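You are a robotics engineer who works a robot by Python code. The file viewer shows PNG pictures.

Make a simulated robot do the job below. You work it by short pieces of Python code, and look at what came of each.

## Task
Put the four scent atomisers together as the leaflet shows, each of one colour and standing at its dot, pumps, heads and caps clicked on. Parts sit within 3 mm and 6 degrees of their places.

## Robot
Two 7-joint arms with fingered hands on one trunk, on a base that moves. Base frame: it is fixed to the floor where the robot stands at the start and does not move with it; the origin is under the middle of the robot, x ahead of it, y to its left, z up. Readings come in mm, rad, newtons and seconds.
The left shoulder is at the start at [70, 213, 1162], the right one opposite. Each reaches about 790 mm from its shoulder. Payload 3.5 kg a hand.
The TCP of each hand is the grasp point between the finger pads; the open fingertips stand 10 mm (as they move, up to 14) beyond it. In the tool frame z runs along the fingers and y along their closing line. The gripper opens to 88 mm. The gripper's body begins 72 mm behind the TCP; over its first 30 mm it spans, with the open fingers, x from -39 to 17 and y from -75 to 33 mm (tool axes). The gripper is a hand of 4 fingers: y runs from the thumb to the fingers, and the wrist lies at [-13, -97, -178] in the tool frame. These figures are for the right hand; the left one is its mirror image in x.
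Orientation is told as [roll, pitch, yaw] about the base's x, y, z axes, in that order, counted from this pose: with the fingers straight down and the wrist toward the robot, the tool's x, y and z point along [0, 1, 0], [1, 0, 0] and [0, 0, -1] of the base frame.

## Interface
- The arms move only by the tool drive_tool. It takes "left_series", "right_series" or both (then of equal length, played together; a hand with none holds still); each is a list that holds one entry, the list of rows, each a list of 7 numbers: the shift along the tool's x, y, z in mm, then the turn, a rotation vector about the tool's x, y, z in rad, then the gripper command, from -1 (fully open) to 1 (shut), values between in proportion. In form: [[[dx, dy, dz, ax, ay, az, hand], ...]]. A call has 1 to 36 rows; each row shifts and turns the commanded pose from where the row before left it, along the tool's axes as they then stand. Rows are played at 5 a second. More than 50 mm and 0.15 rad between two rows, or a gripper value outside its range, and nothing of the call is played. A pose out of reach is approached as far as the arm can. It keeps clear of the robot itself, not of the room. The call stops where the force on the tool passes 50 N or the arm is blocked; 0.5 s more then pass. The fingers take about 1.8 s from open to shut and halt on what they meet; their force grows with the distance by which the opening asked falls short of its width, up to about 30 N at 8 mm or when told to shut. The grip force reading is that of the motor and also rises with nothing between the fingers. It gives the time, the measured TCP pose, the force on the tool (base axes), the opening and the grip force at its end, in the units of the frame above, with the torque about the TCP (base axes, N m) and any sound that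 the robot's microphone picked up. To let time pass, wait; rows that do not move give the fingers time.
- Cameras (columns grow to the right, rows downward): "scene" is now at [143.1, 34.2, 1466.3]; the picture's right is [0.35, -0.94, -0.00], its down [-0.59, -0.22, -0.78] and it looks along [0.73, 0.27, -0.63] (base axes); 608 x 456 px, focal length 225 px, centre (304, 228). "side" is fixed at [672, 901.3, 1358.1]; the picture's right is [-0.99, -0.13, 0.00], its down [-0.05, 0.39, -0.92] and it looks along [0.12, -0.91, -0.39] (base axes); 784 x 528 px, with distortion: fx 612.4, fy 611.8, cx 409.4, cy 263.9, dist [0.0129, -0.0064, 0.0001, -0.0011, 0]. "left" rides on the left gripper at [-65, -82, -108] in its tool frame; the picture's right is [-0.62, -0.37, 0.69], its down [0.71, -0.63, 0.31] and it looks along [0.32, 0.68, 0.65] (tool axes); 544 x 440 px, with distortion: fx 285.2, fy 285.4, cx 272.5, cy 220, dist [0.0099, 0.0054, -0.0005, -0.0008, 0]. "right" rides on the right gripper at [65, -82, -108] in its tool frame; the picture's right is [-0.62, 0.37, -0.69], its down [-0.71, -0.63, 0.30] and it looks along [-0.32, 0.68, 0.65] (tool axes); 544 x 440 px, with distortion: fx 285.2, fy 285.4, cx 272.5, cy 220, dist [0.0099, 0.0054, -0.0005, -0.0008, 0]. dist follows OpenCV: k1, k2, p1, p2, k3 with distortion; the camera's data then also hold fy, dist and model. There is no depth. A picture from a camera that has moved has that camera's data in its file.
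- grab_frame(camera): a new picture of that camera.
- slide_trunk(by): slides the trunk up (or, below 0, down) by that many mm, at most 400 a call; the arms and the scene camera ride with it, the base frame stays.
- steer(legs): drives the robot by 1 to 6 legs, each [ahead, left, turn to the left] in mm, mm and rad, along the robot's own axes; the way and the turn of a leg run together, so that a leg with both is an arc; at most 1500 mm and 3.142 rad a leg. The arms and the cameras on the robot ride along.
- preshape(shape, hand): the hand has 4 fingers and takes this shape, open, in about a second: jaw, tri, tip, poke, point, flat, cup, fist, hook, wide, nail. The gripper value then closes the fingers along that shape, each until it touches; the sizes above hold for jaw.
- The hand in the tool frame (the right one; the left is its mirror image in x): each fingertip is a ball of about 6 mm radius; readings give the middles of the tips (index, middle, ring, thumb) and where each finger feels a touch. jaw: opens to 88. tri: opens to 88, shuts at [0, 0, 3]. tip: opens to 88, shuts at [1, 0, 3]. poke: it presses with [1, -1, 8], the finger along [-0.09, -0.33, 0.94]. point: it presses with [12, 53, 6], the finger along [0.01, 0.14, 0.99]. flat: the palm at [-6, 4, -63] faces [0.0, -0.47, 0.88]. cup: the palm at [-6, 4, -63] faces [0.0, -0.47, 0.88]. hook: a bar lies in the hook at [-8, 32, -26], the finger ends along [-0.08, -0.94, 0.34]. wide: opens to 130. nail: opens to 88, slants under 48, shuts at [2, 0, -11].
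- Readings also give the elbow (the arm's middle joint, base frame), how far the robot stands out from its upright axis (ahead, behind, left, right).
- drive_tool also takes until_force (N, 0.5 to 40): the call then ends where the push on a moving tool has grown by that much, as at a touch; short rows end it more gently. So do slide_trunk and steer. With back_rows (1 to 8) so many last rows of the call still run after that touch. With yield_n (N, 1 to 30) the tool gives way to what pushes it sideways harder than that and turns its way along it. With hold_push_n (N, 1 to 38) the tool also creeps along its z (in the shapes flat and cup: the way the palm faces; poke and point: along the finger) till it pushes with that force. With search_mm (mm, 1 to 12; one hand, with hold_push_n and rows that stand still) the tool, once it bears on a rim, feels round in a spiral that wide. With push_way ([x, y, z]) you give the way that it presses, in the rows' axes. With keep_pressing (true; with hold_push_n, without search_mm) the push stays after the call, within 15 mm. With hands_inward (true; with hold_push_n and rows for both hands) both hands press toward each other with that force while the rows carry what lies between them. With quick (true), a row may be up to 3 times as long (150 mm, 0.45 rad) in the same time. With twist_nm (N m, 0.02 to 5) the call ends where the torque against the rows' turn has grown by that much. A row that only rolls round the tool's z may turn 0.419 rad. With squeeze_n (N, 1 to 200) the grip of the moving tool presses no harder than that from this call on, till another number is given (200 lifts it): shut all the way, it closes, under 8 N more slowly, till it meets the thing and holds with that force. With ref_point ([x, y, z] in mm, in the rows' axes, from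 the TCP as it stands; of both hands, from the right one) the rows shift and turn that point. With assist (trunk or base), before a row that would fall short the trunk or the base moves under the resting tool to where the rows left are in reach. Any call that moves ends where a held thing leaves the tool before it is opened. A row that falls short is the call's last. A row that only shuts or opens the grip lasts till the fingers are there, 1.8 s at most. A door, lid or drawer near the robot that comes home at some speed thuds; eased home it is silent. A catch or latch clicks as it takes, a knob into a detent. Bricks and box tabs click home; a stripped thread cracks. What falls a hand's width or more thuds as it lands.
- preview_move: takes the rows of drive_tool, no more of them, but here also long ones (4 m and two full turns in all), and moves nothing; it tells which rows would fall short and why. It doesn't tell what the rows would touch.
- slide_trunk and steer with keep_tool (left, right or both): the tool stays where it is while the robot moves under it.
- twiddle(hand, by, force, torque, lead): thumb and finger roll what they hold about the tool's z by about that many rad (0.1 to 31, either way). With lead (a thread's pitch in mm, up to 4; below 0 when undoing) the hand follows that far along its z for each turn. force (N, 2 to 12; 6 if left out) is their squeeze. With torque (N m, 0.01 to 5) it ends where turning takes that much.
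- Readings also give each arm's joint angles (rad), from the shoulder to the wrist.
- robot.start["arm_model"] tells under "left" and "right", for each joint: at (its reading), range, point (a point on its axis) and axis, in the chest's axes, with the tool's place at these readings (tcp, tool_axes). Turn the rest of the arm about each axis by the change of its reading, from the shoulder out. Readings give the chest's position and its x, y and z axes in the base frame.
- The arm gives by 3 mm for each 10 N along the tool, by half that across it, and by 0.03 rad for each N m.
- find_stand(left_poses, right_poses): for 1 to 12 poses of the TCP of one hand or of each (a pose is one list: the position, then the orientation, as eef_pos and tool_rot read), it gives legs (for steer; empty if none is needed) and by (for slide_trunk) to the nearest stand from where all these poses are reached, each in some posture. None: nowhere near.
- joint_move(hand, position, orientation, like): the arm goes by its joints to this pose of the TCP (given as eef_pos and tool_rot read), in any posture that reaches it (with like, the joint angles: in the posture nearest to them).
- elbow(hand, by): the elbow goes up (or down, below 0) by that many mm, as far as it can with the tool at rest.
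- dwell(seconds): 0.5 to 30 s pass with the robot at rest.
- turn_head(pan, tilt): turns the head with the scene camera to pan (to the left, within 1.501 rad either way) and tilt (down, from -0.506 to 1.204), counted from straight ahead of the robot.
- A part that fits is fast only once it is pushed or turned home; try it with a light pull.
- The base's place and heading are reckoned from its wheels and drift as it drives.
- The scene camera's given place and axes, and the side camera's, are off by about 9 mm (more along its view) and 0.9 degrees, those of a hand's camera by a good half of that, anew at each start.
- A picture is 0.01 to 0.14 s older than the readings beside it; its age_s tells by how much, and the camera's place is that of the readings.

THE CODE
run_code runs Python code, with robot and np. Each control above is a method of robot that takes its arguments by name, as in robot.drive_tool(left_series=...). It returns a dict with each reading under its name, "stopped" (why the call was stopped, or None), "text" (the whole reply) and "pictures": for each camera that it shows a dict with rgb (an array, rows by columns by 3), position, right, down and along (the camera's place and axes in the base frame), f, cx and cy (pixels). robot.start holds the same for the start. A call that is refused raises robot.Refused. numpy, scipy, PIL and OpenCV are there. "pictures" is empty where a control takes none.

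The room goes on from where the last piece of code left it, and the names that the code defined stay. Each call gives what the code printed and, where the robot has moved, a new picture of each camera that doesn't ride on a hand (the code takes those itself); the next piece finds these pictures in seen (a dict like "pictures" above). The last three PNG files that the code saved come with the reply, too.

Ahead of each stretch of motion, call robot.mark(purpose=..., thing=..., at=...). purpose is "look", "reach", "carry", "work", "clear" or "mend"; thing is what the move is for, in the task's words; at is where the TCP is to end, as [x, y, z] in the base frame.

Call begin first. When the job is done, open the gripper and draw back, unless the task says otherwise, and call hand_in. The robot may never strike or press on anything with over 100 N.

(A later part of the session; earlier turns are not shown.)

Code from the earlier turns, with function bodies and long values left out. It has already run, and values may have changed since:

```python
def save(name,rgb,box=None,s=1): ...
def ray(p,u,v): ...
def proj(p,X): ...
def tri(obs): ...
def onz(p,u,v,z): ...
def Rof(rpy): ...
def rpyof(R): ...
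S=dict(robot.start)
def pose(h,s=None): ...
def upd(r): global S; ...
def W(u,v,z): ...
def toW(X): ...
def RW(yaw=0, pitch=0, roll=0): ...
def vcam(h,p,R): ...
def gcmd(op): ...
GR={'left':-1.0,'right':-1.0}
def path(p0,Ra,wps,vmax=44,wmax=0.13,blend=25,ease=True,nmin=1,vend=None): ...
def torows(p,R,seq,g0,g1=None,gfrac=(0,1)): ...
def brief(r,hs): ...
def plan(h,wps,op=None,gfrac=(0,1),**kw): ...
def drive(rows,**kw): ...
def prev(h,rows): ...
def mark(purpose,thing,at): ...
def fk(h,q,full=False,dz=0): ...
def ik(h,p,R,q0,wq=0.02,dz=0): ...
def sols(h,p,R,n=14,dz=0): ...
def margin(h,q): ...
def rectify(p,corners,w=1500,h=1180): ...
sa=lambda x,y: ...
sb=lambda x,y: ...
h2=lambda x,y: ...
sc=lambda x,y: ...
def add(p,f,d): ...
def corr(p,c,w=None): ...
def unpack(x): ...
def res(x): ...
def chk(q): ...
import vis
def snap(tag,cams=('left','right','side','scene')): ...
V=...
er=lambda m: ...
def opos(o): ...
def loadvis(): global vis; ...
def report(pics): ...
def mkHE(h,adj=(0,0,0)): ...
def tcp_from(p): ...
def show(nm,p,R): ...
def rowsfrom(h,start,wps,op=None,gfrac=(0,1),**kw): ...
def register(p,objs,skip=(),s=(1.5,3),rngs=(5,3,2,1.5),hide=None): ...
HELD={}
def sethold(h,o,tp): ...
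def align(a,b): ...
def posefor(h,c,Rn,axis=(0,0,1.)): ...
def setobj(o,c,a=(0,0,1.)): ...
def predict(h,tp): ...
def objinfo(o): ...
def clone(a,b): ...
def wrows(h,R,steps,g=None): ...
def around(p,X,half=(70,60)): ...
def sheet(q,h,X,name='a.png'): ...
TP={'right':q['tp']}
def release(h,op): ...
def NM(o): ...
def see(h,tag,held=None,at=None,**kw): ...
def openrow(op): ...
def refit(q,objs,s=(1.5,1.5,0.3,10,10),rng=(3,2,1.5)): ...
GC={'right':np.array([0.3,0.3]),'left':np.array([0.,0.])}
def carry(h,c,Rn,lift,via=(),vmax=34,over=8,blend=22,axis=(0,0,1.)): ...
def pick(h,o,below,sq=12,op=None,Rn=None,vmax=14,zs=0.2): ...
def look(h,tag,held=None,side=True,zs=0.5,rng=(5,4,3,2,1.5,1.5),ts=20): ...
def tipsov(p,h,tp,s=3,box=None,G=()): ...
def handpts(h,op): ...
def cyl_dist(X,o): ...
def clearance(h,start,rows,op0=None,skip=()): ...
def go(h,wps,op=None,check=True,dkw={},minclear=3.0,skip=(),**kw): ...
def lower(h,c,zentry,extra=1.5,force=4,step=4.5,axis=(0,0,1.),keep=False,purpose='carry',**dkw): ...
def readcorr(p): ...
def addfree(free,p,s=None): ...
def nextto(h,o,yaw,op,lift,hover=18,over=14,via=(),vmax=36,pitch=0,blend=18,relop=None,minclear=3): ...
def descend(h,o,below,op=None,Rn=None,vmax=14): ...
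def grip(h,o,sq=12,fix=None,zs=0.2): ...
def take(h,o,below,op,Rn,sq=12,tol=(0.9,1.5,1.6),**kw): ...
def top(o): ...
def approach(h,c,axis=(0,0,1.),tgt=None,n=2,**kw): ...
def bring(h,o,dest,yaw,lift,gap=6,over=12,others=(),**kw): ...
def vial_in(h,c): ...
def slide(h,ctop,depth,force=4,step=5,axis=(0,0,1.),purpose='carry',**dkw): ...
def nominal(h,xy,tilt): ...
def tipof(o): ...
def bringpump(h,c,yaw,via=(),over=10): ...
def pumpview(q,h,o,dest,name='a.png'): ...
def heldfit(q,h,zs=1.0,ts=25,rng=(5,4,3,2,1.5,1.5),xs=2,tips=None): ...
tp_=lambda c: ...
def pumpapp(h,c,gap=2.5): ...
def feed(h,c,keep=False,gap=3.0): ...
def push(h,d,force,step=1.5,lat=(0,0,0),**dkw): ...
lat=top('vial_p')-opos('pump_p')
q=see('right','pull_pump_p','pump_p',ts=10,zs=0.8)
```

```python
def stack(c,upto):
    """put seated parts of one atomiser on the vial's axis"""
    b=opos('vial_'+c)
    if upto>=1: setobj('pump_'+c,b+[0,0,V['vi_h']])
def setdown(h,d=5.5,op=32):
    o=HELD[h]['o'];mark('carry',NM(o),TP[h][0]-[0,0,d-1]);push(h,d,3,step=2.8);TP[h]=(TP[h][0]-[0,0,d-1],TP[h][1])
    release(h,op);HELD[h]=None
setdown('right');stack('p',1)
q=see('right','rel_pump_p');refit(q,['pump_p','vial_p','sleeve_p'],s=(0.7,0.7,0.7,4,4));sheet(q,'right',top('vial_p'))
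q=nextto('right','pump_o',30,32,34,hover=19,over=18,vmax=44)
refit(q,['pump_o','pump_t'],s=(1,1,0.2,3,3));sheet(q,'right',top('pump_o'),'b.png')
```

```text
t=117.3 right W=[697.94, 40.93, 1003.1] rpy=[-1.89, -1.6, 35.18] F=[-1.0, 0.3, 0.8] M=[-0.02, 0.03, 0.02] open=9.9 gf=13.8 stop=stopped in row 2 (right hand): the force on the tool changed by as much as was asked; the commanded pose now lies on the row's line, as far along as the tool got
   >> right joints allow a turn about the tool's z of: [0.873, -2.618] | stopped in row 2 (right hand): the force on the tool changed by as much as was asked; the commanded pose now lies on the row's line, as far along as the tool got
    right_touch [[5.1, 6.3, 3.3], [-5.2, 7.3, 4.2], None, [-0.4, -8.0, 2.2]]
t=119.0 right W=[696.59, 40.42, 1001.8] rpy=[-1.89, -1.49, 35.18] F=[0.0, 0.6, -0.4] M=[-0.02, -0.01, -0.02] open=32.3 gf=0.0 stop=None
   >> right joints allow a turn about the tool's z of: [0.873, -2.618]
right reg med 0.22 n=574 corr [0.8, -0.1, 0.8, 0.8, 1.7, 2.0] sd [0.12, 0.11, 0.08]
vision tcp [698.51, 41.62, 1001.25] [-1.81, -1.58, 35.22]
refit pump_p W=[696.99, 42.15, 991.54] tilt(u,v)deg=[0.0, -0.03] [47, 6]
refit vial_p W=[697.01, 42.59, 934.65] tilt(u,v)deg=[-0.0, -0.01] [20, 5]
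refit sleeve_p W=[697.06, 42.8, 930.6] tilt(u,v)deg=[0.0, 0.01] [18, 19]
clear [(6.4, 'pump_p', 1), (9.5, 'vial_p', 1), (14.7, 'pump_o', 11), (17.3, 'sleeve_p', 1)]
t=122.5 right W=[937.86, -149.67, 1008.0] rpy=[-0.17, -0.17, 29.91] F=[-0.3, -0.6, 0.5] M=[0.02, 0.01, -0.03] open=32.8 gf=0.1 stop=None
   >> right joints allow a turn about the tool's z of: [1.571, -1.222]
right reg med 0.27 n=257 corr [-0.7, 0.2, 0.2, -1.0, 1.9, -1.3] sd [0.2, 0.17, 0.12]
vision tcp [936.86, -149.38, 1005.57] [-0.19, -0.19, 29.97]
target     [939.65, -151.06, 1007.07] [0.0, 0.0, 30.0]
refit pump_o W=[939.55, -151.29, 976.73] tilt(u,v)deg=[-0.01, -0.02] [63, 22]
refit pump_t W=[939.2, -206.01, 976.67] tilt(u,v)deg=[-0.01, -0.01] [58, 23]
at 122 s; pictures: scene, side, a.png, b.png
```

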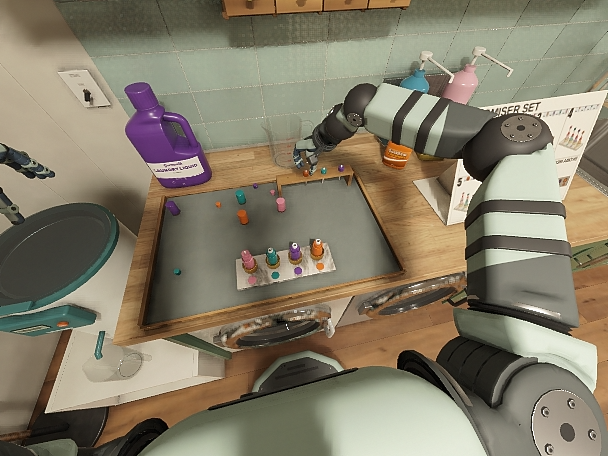

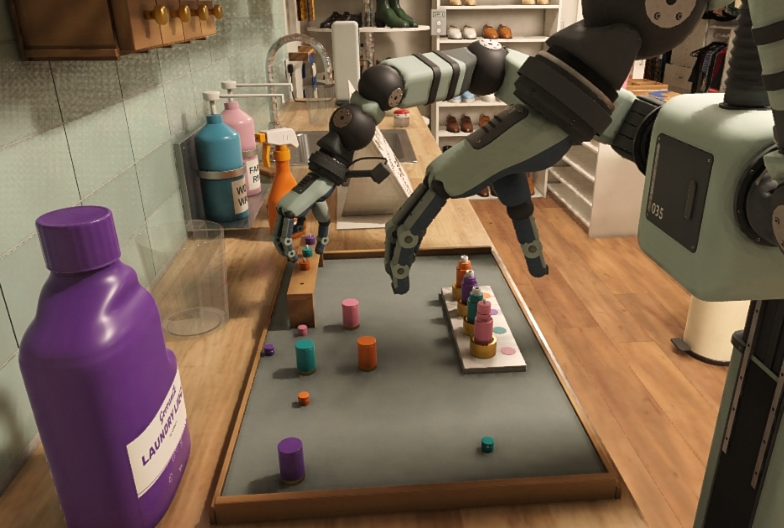

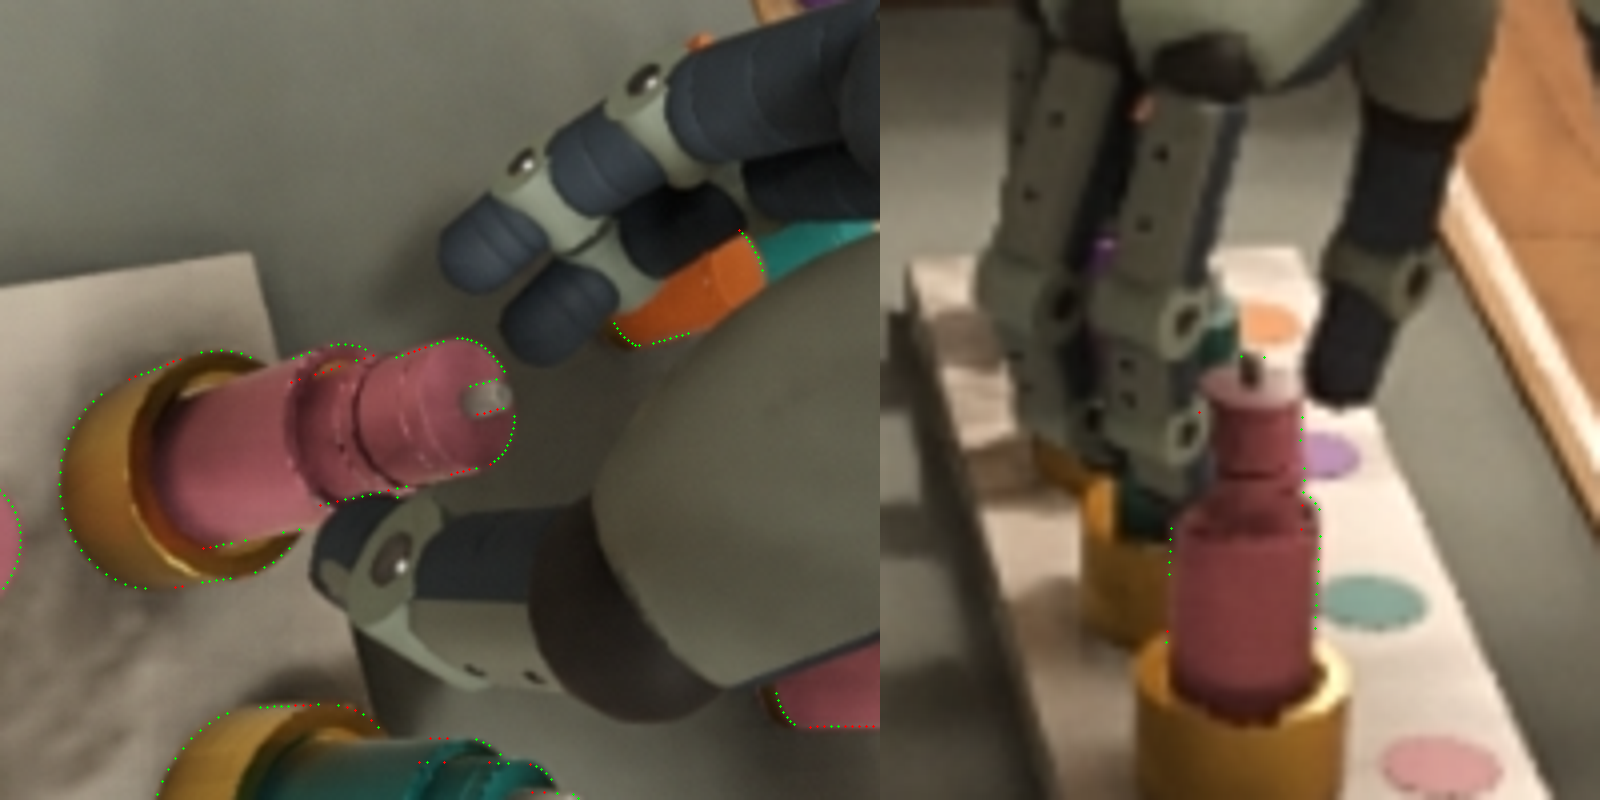

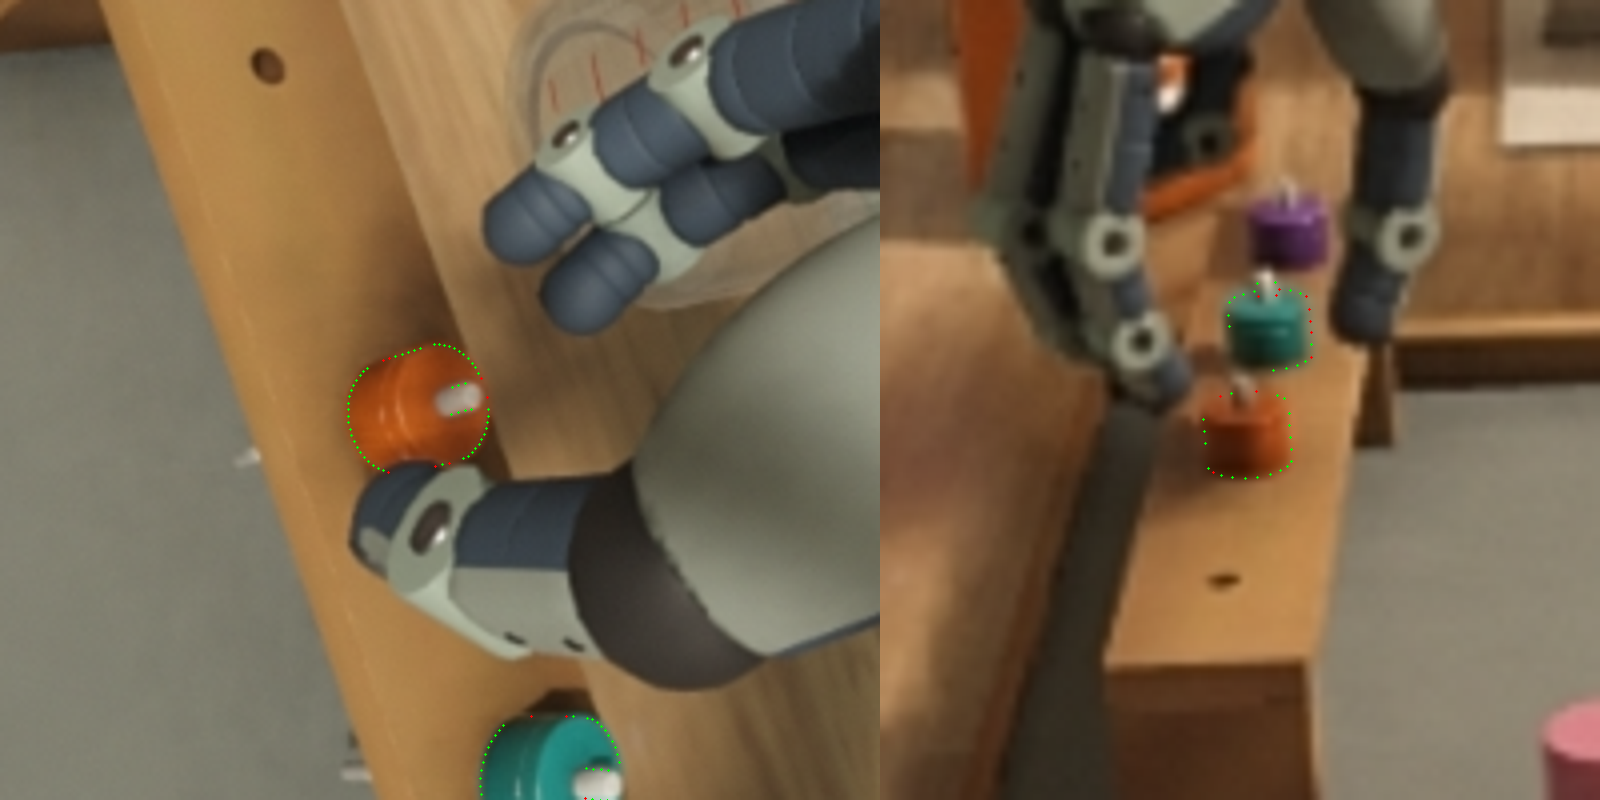

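```python
GC['right']=np.array([0.2,-0.4]);setobj('sleeve_p',np.r_[opos('sleeve_p')[:2],V['zplate']])
def bringpump(h,c,yaw,via=(),over=10):
    o='pump_'+c;dest='vial_'+c;vis.INRACK.discard(o)
    t,Rt=posefor(h,top(dest)+[0,0,6-V['pu_T']],RW(yaw));mark('carry',NM(o),t);p0=TP[h][0]
    go(h,[(p0+[0,0,t[2]+over-p0[2]],None),*via,(t+[0,0,over],Rt),(t,Rt)],vmax=34,blend=20);show('target    ',t,Rt)
    q=see(h,'hov_'+o,o,ts=60,zs=0.7);refit(q,[dest],s=(0.8,0.8,0.2,3,3));heldfit(q,h,0.7,60)
    print('tip off',np.round(toW(tipof(o)-top(dest)),2).tolist());pumpview(q,h,o,dest);return q
q=take('right','pump_o',0.8,28,RW(30),sq=14,tol=(1.0,1.4,1.1),zs=0.4)
assert 6<S['right_opening']<16
nominal('right',(0.6,-0.6),(-0.8,1.0))
q=bringpump('right','o',48)
```

```text
t=123.5 right W=[941.26, -151.87, 990.2] rpy=[0.23, 0.11, 29.97] F=[0.3, 0.3, 0.0] M=[-0.03, 0.01, -0.02] open=28.8 gf=0.0 stop=None
   >> right joints allow a turn about the tool's z of: [1.571, -1.047]
right reg med 0.25 n=258 corr [0.2, 0.3, 0.4, -0.7, 1.0, 0.5] sd [0.18, 0.15, 0.1]
vision tcp [940.66, -151.86, 988.73] [0.25, 0.08, 29.91]
left to go (tool) [0.84, -0.28, 1.5]
t=125.4 right W=[941.41, -149.86, 989.4] rpy=[0.23, 0.11, 29.97] F=[0.2, -0.8, -0.2] M=[-0.01, 0.02, -0.02] open=11.4 gf=9.6 stop=None
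   >> right joints allow a turn about the tool's z of: [1.571, -1.047]
    right_touch [[5.4, 5.7, 1.9], [-5.0, 5.5, 2.8], None, [0.7, -9.6, 1.7]]
right reg med 0.21 n=188 corr [-0.4, -0.0, -0.2, 0.9, -0.1, 0.7] sd [0.19, 0.16, 0.1]
vision tcp [939.89, -151.0, 987.16] [0.25, 0.09, 29.87]
moved [-0.33, 0.07, 0.27] pump_o W=[939.22, -151.22, 977.0] tilt(u,v)deg=[-0.35, -0.42] [[7.1, 8.6, 2.6], [-8.1, 8.9, 2.6], [-20.9, -6.1, -48.7], [0.6, -12.6, 1.9]]
held pump_o origin in tool [0.1, -0.67, 10.16] tilt deg [0.05, -0.6]
clear [(6.0, 'vial_o', 13), (24.2, 'sleeve_o', 13), (34.0, 'pump_t', 1), (46.8, 'vial_u', 13)]
t=128.5 right W=[695.37, -127.13, 1058.2] rpy=[-0.63, -0.29, 48.19] F=[0.5, 0.0, -0.1] M=[0.01, 0.01, -0.01] open=9.8 gf=13.9 stop=None
   >> right joints allow a turn about the tool's z of: [2.967, -2.793]
    right_touch [[5.3, 5.7, 2.6], [-4.7, 6.6, 3.0], None, [0.2, -9.5, 2.5]]
target     [694.93, -124.08, 1059.22] [-0.54, -0.52, 48.0]
right reg med 0.17 n=920 corr [1.1, 0.6, 0.5, 1.4, 1.7, 1.0] sd [0.16, 0.13, 0.09]
vision tcp [695.75, -125.92, 1057.51] [-0.62, -0.37, 48.15]
pred pump_o W=[695.19, -126.19, 1047.34] tilt(u,v)deg=[0.04, 0.16]
fit  pump_o W=[695.13, -126.19, 1047.97] tilt(u,v)deg=[-0.8, -0.05] med 0.14 [67, 21] sd [0.23, 0.12, 0.33, 5.88, 11.52]
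refit vial_o W=[694.81, -124.16, 934.8] tilt(u,v)deg=[0.01, 0.01] [44, 26]
fit  pump_o W=[695.11, -126.19, 1048.11] tilt(u,v)deg=[-0.85, -0.05] med 0.12 [67, 21] sd [0.22, 0.12, 0.32, 5.69, 11.06]
tip off [0.95, -1.99, 4.96]
at 128 s; pictures: scene, side, b.png, a.png
```

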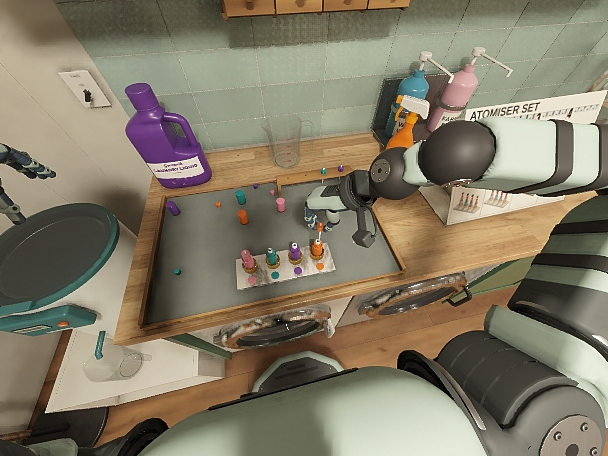

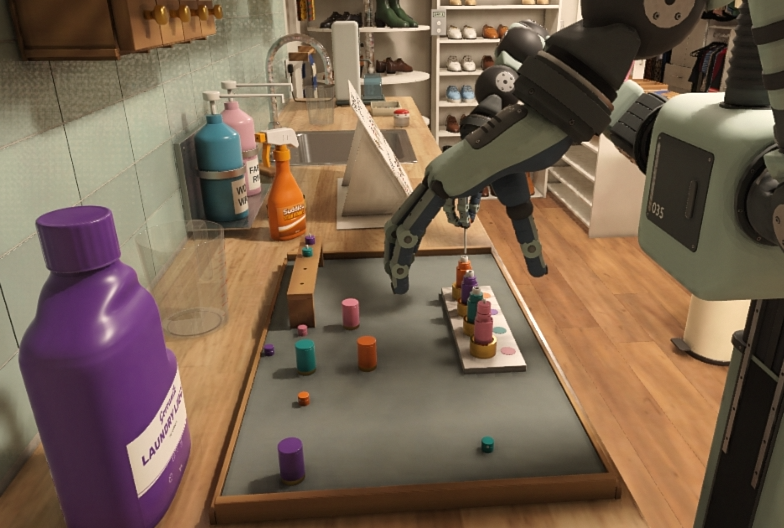

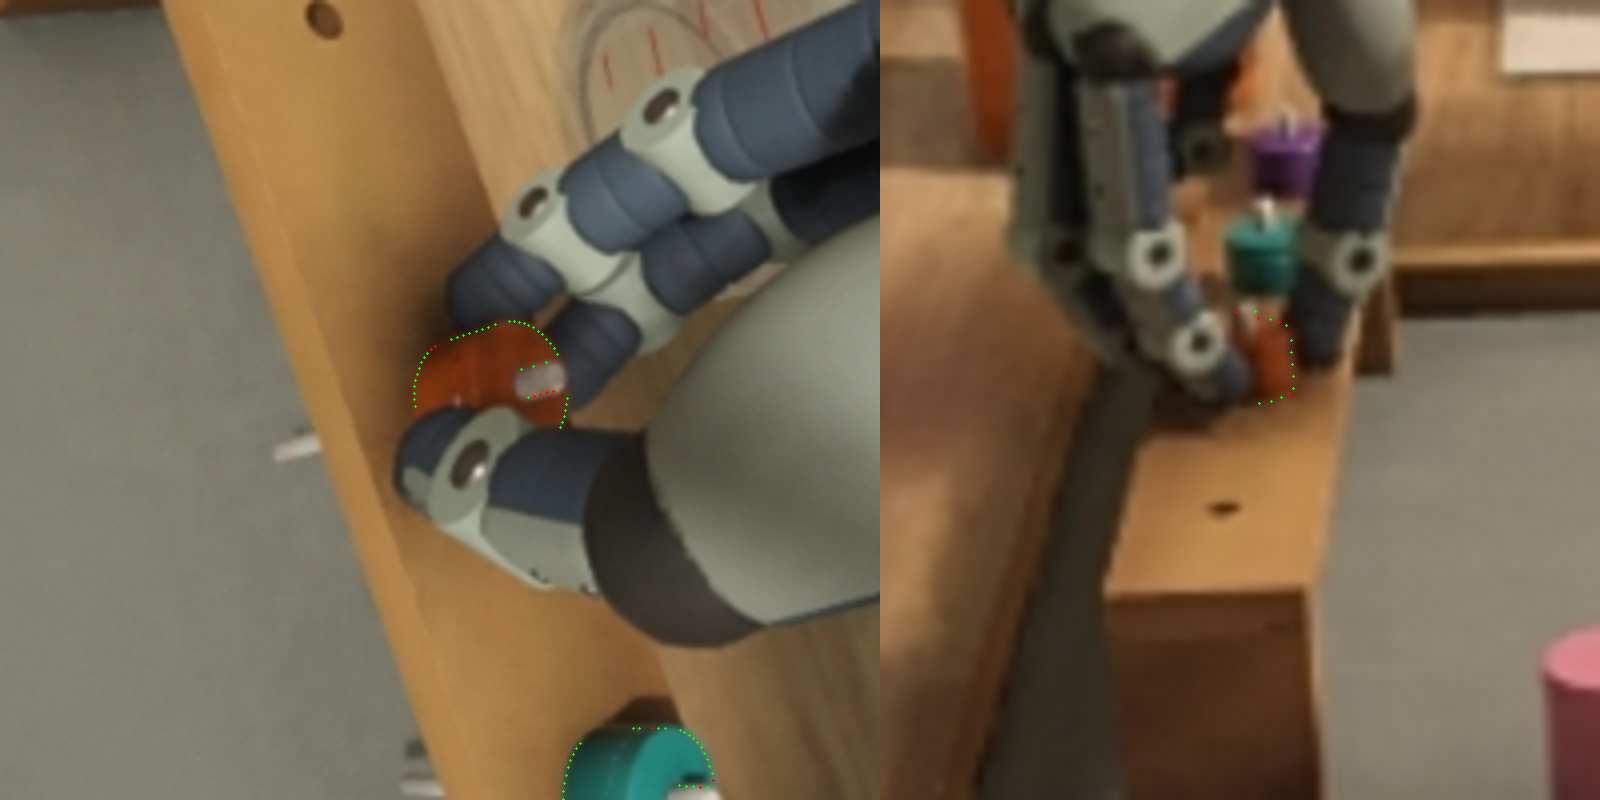

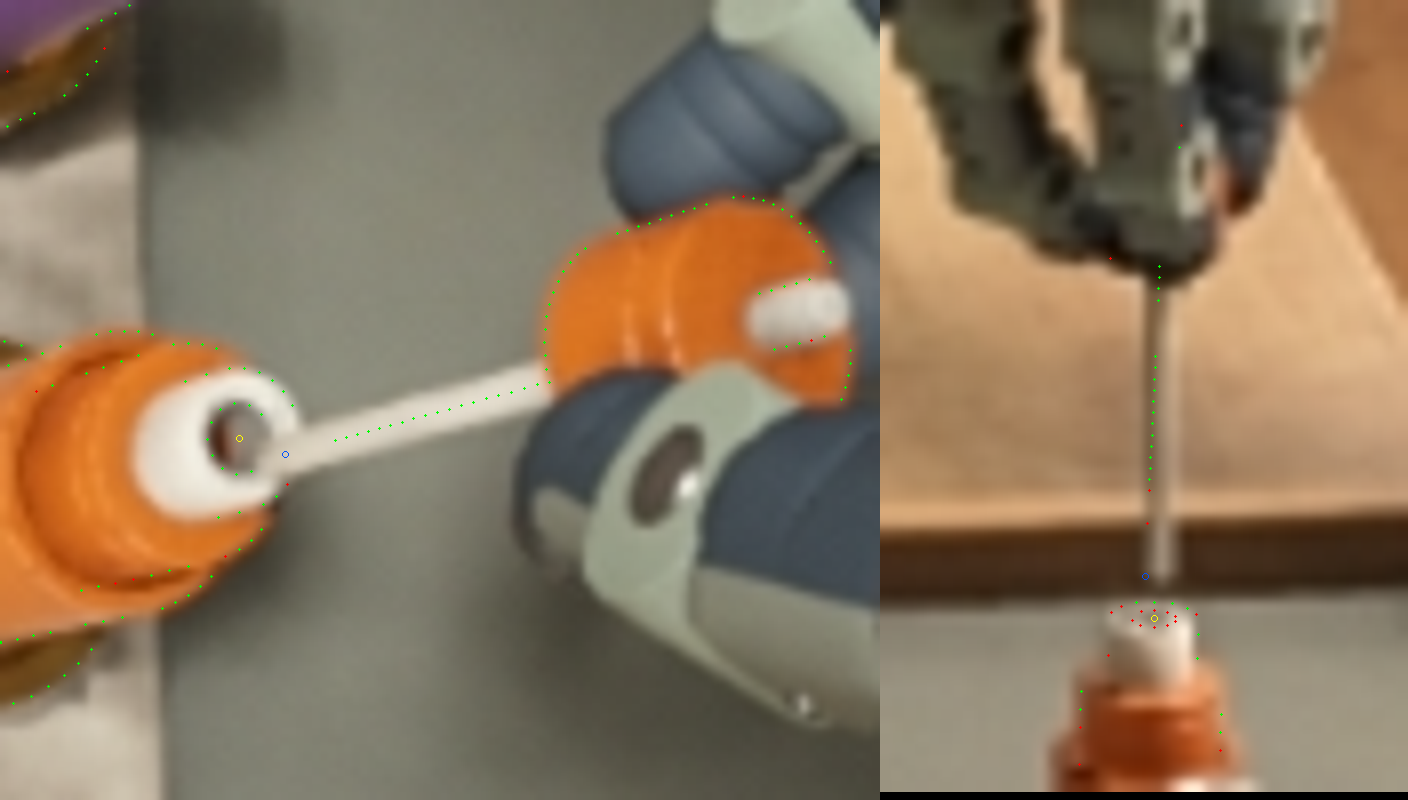

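```python
def settips(q,h,dr,ds):
    o=HELD[h]['o'];f=lambda c:vis.pj(q[c],vis.campose(q[c],V),tipof(o))[0]
    tips={h:f(h)+np.array(dr)/8,'side':f('side')+np.array(ds)/12};w=q['side'].get('wt',1);q['side']['wt']=0.15
    heldfit(q,h,0.7,60,tips=tips);q['side']['wt']=w;print('tip off',np.round(toW(tipof(o)-top('vial_'+o[-1])),2).tolist())
def pumpapp(h,c,gap=2.5):
    o='pump_'+c;dest='vial_'+c;sethold(h,o,TP[h]);t1,Rt=posefor(h,top(dest)+[0,0,gap-V['pu_T']],TP[h][1]);mark('carry',NM(o),t1)
    a=t1.copy();a[2]=(TP[h][0][2]+t1[2])/2
    drive({h:torows(*TP[h],[(a,Rt),(t1,Rt)],GR[h])});TP[h]=(t1,Rt)
    q=see(h,'app_'+o,o,ts=25,zs=0.4);predict(h,TP[h])
    print('tip off',np.round(toW(tipof(o)-top(dest)),2).tolist());pumpview(q,h,o,dest);return q
settips(q,'right',(-11,4),(15,0))
q=pumpapp('right','o')
```

```text
fit  pump_o W=[694.89, -126.24, 1048.22] tilt(u,v)deg=[0.42, 0.18] med 0.17 [67, 23] sd [0.24, 0.12, 0.29, 3.07, 4.66]
tip off [-0.26, -2.22, 5.07]
held pump_o origin in tool [0.54, -0.9, 9.35] tilt deg [-0.81, 0.76]
t=129.2 right W=[695.83, -124.67, 1057.7] rpy=[-0.74, -0.86, 48.13] F=[-0.5, 0.0, -0.9] M=[0.02, -0.01, -0.02] open=9.8 gf=13.7 stop=None
   >> right joints allow a turn about the tool's z of: [4.189, -2.793]
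    right_touch [[5.2, 5.7, 2.9], [-4.4, 7.1, 3.4], None, [0.4, -9.7, 2.2]]
right reg med 0.16 n=922 corr [1.8, 0.6, 0.3, 1.5, 1.4, 0.3] sd [0.15, 0.12, 0.08]
vision tcp [695.95, -123.4, 1056.22] [-0.75, -0.95, 48.22]
pred pump_o W=[695.14, -123.68, 1046.86] tilt(u,v)deg=[-0.08, -0.18]
fit  pump_o W=[695.16, -123.67, 1046.93] tilt(u,v)deg=[-1.07, -0.34] med 0.17 [69, 23] sd [0.2, 0.11, 0.27, 4.96, 9.41]
tip off [0.38, 0.61, 3.71]
at 129 s; pictures: scene, side, a.png
```

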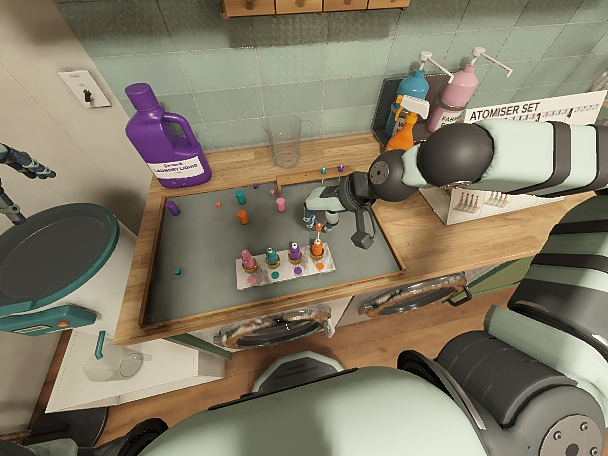

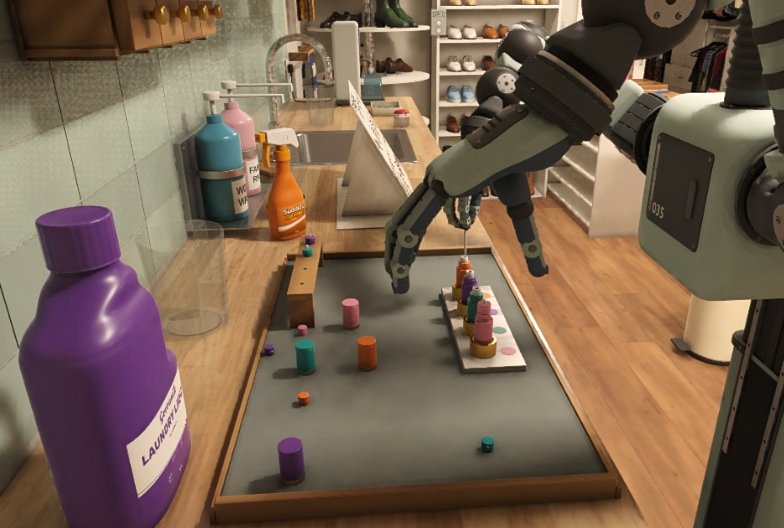

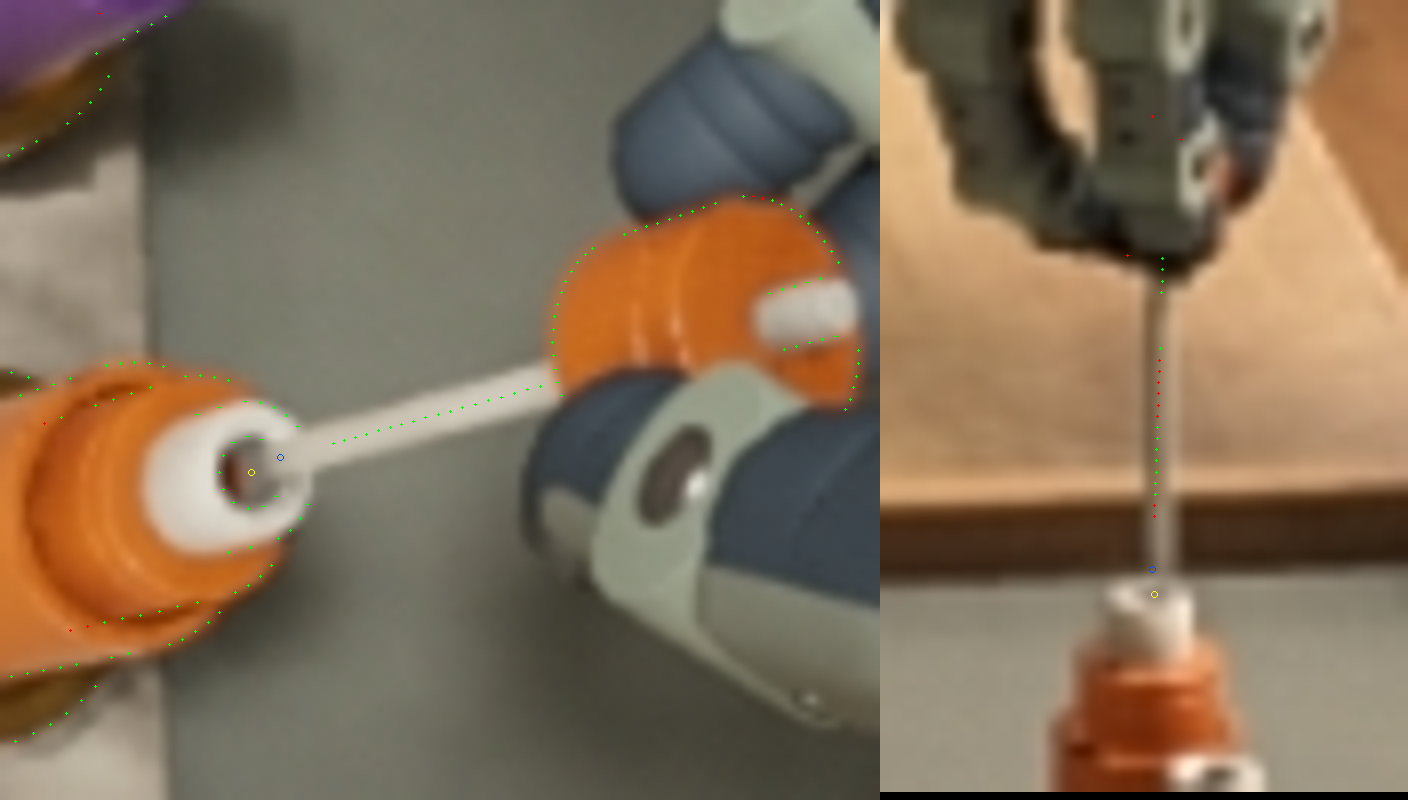

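```python
c_,R_=vis.opose('pump_o',V);setobj('pump_o',c_+W(-0.55,0,-0.5),R_[:,2])
q=feed('right','o')
```

```text
held pump_o origin in tool [0.96, -1.28, 9.83] tilt deg [-0.81, 0.76]
t=131.7 right W=[695.53, -124.6, 1012.8] rpy=[-0.74, -0.97, 48.3] F=[-1.2, 0.3, -0.1] M=[0.01, 0.03, 0.0] open=9.8 gf=13.9 stop=None
   >> right joints allow a turn about the tool's z of: [0.349, -2.618]
    right_touch [[5.4, 6.2, 3.4], [-4.0, 6.5, 3.4], None, [0.7, -8.7, 1.6]]
right reg med 0.18 n=1000 corr [1.1, -0.4, 0.3, 0.7, 2.3, 0.9] sd [0.12, 0.1, 0.07]
vision tcp [695.59, -123.64, 1011.86] [-0.74, -0.95, 48.2]
pred pump_o W=[694.23, -123.91, 1002.0] tilt(u,v)deg=[-0.07, -0.18]
fit  pump_o W=[695.16, -123.75, 1002.19] tilt(u,v)deg=[-0.09, -0.34] med 0.21 [50, 1] sd [0.32, 0.19, 0.35, 8.54, 9.62]
refit vial_o W=[694.87, -124.13, 934.74] tilt(u,v)deg=[0.02, 0.01] [21, 14]
fit  pump_o W=[695.16, -123.75, 1002.19] tilt(u,v)deg=[-0.09, -0.34] med 0.21 [50, 1] sd [0.32, 0.19, 0.35, 8.54, 9.62]
collar off [0.27, 0.38, 3.6]
at 132 s; pictures: scene, side, a.png
```

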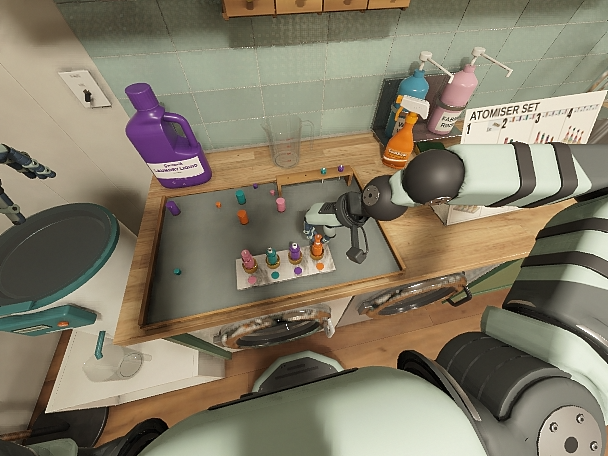

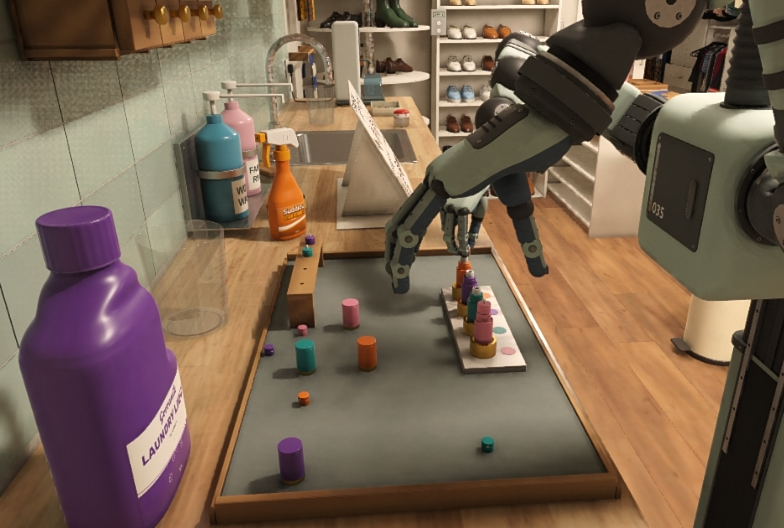

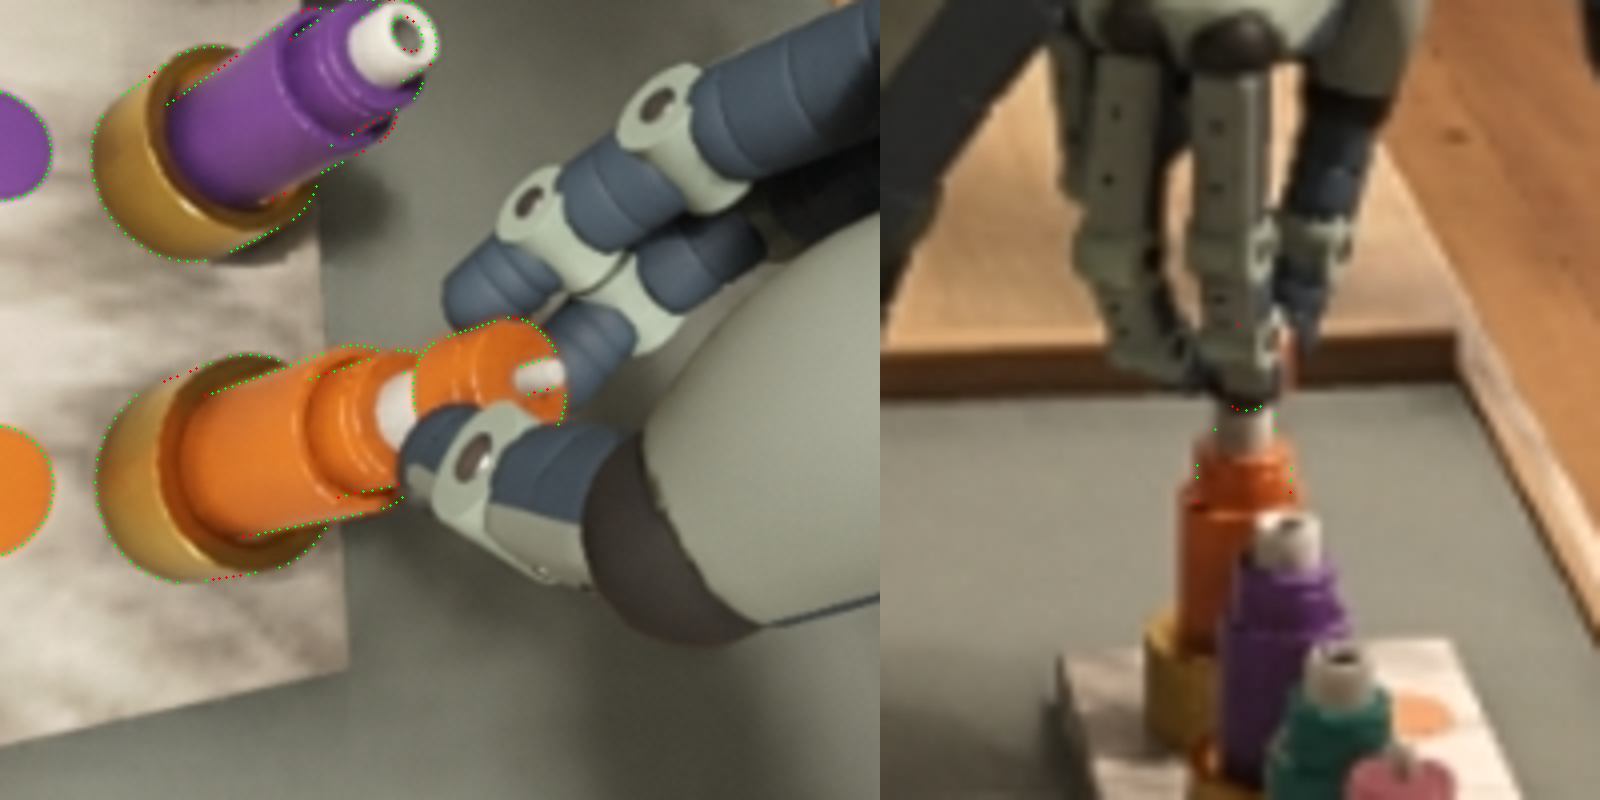

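```python
def presspump(h,c,force=9):
    o='pump_'+c;dest='vial_'+c;lat=top(dest)-opos(o);d=-lat[2]+V['vi_H']-V['vi_h']
    mark('work',NM(o),TP[h][0]-[0,0,d])
    r=push(h,d+3.5,force,step=2.2,lat=lat if np.hypot(*lat[:2])>0.5 else (0,0,0))
    q=see(h,'seat_'+o,o,ts=10,zs=0.8,at=top(dest));print('collar over shoulder',opos(o)[2]-opos(dest)[2]-V['vi_h'])
    return 'heard' in r['text'],q
def pull(h,up=4.5):
    o=HELD[h]['o'];f=max(S[h+'_ft_force'][2],0);d=up+0.55*f
    mark('work',NM(o),TP[h][0]+[0,0,up]);drive({h:wrows(h,TP[h][1],[[0,0,d/2]]*2)})
    q=see(h,'pull_'+o,o,ts=10,zs=0.8);q['G']=[];sheet(q,h,top('sleeve_'+o[-1])+[0,0,18],'b.png');return q
ok,q=presspump('right','o')
if ok: q=pull('right')
```

```text
t=133.4 right W=[695.77, -124.45, 1001.9] rpy=[-0.74, -1.15, 48.19] F=[-0.2, 0.1, 6.6] M=[0.0, 0.0, 0.0] open=9.9 gf=13.8 stop=None
   >> right joints allow a turn about the tool's z of: [0.349, -2.618] | heard: snap
    right_touch [[5.9, 5.7, 3.3], [-4.6, 6.6, 2.8], None, [-0.6, -9.3, 2.0]]
right reg med 0.19 n=1000 corr [1.3, -0.7, 0.4, -0.3, -0.9, -0.0] sd [0.11, 0.09, 0.07]
vision tcp [695.84, -123.03, 1000.45] [-0.78, -1.2, 48.17]
pred pump_o W=[694.52, -123.28, 990.57] tilt(u,v)deg=[-0.27, -0.35]
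fit  pump_o W=[696.68, -122.95, 990.8] tilt(u,v)deg=[-0.29, -0.24] med 0.13 [35, 3] sd [0.53, 0.27, 0.51, 8.69, 9.7]
collar over shoulder -0.5575990048446187
t=134.3 right W=[695.46, -125.4, 1004.9] rpy=[-0.86, -0.97, 48.19] F=[0.9, -0.2, -0.6] M=[0.01, -0.01, -0.04] open=10.0 gf=14.5 stop=None
   >> right joints allow a turn about the tool's z of: [0.349, -2.618]
    right_touch [[5.2, 5.5, 3.2], [-5.3, 6.6, 4.1], None, [0.1, -9.4, 1.8]]
right reg med 0.19 n=986 corr [1.1, -1.1, 0.7, 1.2, 0.5, 1.3] sd [0.11, 0.1, 0.07]
vision tcp [695.64, -123.8, 1004.08] [-0.77, -0.99, 48.21]
pred pump_o W=[694.29, -124.07, 994.21] tilt(u,v)deg=[-0.12, -0.2]
fit  pump_o W=[695.17, -123.99, 994.62] tilt(u,v)deg=[-0.16, -0.28] med 0.16 [46, 3] sd [0.57, 0.3, 0.59, 8.69, 9.7]
at 134 s; pictures: scene, side, a.png, b.png
```

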